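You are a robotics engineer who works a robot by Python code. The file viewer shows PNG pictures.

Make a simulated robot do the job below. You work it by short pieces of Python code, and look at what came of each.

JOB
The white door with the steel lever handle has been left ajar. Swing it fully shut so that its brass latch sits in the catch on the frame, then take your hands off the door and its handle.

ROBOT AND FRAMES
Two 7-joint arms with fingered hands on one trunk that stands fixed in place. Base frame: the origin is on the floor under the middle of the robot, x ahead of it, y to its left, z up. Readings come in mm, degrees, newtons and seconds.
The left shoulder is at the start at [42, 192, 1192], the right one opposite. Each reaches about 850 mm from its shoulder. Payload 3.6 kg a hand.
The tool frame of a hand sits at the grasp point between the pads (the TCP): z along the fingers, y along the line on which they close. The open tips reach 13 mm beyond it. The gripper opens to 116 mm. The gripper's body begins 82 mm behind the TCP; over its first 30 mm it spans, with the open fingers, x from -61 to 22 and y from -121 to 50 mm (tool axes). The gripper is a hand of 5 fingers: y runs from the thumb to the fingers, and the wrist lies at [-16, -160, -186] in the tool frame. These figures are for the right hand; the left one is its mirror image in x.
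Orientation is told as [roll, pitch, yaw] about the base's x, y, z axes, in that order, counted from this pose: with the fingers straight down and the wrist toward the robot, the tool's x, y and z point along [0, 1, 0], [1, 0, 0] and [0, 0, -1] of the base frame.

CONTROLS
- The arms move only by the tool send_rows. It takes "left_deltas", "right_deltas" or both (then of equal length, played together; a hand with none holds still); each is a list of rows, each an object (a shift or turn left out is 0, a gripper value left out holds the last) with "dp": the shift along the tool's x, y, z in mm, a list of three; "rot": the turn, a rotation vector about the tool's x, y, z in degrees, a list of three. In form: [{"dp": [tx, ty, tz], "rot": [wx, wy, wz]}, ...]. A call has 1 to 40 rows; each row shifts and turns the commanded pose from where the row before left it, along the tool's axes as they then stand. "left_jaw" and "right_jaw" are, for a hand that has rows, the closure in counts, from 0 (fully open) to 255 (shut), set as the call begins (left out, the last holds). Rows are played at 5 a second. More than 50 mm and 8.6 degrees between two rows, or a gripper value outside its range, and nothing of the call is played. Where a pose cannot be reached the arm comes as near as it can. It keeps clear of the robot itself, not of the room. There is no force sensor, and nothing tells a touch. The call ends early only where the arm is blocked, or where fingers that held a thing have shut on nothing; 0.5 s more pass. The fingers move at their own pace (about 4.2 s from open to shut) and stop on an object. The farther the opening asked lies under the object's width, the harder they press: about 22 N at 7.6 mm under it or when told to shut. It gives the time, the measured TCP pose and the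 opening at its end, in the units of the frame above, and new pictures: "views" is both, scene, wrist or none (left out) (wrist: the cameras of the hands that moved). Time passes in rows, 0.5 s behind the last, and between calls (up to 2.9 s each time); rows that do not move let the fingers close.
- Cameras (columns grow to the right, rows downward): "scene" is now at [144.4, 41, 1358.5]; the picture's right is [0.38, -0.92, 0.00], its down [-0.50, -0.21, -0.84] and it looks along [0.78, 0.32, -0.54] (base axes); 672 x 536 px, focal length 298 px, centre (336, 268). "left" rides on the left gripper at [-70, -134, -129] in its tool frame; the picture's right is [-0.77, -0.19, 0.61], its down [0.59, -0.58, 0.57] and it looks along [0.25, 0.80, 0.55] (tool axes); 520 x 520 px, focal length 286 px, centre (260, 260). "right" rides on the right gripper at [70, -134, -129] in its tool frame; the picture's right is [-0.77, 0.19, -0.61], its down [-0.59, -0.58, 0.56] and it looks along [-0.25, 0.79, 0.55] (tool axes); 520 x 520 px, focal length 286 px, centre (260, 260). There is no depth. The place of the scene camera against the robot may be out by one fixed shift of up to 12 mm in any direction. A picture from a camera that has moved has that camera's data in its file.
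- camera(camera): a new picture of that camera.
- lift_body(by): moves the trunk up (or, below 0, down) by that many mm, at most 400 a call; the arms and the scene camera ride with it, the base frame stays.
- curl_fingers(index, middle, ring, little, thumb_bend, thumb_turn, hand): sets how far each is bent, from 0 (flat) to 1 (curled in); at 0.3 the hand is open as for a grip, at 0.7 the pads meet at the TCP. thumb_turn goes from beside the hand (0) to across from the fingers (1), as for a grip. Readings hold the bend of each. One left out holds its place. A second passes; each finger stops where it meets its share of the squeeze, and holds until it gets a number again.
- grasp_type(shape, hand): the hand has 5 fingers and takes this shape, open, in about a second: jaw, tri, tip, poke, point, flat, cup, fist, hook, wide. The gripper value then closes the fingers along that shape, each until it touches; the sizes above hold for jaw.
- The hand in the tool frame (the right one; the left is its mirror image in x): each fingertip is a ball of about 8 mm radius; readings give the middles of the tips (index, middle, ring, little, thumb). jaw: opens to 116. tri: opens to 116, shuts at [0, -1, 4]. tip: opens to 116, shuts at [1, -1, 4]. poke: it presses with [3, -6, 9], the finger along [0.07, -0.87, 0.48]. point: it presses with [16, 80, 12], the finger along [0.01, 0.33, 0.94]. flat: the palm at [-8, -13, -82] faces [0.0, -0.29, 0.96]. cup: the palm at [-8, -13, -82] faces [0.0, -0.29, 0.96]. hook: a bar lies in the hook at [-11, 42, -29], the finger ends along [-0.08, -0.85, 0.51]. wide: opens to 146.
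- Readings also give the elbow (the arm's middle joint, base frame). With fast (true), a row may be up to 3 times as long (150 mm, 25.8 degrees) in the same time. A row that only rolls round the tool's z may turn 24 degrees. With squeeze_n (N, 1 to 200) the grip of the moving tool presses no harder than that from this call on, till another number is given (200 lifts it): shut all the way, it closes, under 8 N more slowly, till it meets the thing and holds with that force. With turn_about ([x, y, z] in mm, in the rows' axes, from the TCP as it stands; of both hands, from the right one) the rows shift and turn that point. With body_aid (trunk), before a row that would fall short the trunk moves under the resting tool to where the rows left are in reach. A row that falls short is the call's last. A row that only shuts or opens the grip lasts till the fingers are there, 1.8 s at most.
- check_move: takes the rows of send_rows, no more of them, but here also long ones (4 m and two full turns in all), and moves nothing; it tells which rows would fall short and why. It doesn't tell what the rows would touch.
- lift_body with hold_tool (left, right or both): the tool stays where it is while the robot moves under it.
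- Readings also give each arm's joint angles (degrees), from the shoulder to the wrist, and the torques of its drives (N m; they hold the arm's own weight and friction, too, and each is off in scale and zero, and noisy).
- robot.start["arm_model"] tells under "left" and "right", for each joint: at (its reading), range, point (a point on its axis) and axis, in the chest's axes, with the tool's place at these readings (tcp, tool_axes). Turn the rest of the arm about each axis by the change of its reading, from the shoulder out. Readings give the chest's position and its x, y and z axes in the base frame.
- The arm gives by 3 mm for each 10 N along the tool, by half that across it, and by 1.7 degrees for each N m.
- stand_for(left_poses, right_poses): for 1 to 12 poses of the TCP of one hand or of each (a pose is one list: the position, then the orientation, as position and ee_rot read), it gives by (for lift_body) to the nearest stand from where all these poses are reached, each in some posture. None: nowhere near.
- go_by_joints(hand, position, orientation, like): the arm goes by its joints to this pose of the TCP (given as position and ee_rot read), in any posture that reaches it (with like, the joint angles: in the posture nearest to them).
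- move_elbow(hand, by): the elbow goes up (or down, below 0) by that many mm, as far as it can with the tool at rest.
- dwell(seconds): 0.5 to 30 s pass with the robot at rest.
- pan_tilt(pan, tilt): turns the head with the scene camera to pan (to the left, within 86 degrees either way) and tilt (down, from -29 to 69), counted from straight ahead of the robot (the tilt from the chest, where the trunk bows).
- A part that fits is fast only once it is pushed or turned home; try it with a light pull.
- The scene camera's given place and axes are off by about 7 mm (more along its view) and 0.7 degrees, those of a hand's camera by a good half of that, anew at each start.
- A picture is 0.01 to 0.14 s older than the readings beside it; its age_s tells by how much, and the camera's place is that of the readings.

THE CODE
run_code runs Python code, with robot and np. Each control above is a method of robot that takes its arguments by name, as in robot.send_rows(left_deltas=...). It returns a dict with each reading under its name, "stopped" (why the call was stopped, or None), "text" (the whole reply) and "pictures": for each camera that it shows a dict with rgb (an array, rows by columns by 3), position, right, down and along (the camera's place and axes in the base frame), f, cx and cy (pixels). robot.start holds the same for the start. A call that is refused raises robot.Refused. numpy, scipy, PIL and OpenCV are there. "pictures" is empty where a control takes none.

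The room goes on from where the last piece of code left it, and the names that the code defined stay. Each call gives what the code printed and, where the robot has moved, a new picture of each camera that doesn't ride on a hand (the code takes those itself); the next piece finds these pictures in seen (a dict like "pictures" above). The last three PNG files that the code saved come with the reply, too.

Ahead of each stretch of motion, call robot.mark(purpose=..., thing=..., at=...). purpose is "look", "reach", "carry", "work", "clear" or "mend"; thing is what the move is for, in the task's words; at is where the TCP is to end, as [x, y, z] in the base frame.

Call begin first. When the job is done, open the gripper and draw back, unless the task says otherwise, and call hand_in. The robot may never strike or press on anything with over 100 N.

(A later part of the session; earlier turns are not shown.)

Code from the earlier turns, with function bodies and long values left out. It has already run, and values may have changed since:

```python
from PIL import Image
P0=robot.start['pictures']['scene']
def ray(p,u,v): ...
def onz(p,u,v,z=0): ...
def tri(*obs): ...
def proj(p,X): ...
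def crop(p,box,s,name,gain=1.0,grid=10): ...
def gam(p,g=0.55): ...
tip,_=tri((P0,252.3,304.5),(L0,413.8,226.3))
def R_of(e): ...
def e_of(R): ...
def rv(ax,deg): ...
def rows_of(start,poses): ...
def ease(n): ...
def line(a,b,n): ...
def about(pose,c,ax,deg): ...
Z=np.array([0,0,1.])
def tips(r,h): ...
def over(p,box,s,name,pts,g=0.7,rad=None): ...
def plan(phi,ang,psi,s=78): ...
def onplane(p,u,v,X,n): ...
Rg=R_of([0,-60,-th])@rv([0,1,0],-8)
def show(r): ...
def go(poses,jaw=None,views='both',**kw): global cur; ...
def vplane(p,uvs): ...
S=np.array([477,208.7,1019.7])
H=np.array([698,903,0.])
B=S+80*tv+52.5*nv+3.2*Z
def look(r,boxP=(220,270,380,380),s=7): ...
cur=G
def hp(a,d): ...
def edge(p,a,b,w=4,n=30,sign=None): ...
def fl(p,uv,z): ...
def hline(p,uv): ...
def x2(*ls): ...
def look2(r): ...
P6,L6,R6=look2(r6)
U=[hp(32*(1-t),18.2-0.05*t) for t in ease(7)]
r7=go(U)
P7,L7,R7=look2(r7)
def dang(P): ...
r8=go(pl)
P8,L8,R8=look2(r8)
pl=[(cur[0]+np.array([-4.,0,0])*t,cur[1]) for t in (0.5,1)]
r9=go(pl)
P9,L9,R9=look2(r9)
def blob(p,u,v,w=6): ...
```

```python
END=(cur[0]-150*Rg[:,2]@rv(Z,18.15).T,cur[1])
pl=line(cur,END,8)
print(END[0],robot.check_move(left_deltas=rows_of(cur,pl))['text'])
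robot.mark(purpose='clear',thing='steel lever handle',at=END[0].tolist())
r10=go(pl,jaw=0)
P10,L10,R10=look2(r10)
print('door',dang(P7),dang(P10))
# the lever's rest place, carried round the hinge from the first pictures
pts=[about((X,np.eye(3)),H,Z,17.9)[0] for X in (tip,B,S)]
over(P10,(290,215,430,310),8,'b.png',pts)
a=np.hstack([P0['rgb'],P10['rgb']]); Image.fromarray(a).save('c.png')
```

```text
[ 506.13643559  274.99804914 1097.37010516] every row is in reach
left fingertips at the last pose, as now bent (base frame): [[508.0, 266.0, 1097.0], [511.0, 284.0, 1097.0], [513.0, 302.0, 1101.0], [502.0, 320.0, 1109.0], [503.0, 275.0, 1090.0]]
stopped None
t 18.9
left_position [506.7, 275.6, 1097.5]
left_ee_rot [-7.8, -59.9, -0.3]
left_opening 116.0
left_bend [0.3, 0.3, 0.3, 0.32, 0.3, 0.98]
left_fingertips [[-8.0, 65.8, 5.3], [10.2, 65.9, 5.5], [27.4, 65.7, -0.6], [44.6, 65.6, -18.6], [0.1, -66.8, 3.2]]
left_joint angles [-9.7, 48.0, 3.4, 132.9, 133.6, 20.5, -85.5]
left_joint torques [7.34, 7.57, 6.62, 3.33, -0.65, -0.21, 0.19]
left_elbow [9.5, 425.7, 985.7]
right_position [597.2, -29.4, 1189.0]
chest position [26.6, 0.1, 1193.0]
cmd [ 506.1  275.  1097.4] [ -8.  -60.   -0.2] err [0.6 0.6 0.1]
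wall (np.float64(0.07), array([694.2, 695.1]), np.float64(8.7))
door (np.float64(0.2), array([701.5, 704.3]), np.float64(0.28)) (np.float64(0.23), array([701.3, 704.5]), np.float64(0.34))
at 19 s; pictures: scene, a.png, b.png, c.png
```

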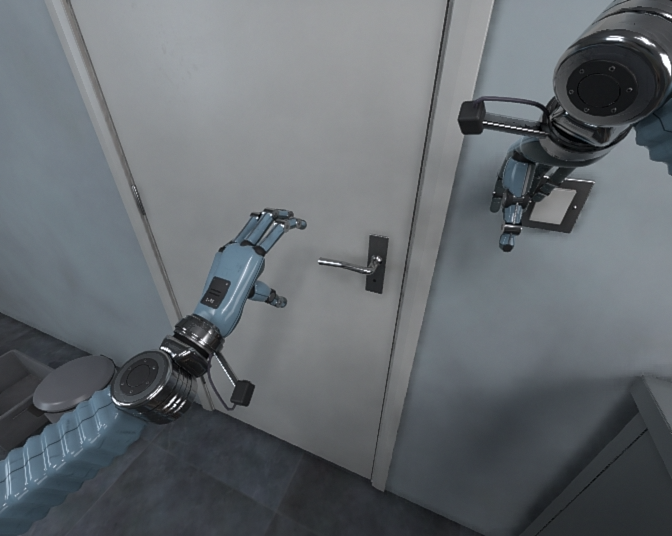

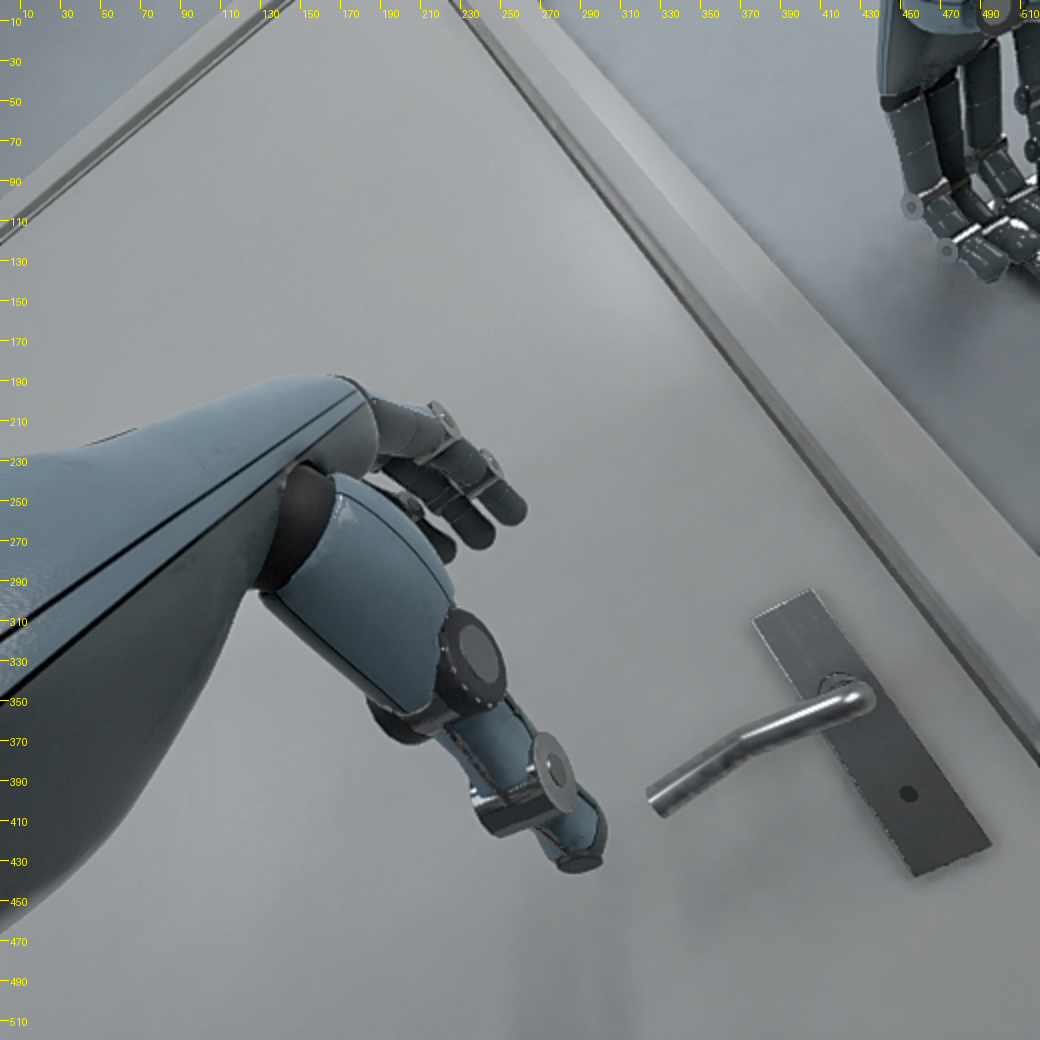

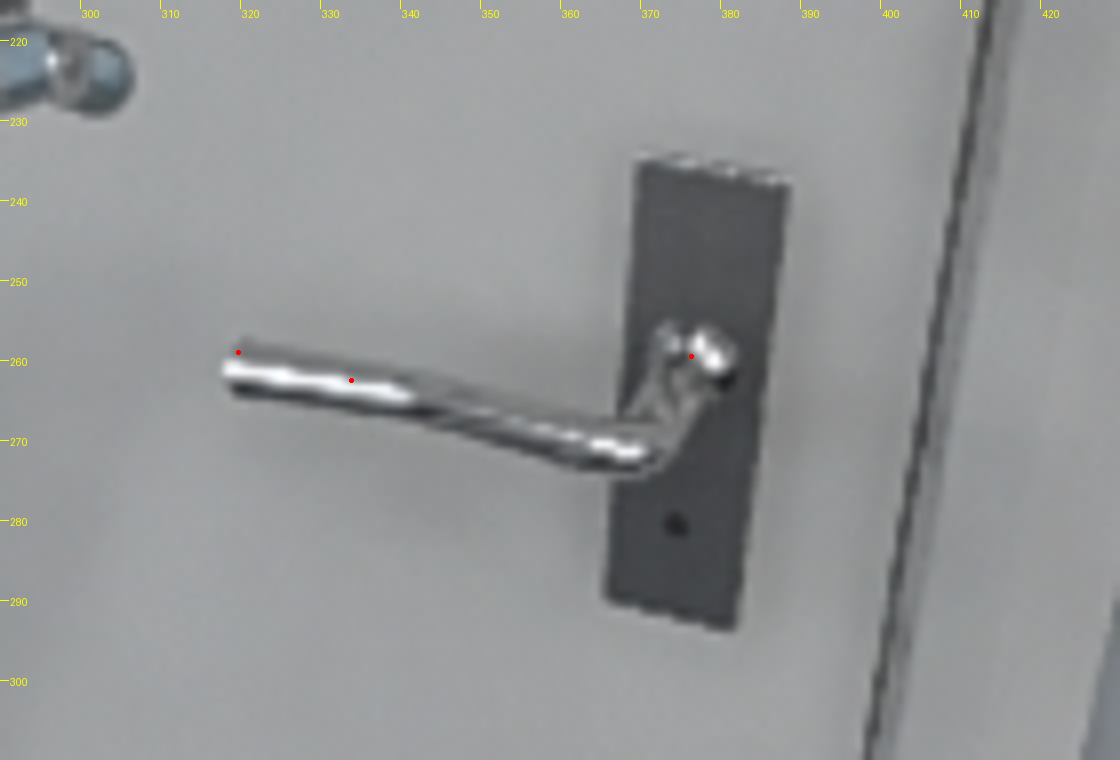

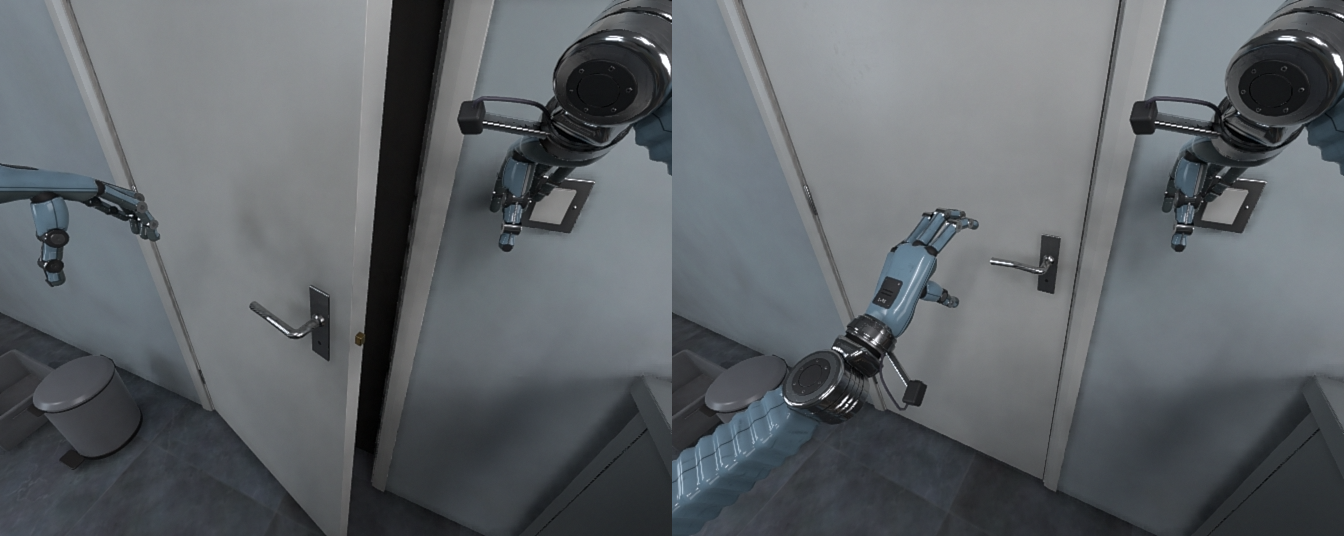

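Request:
hand_in()

```text
Handed in.
```

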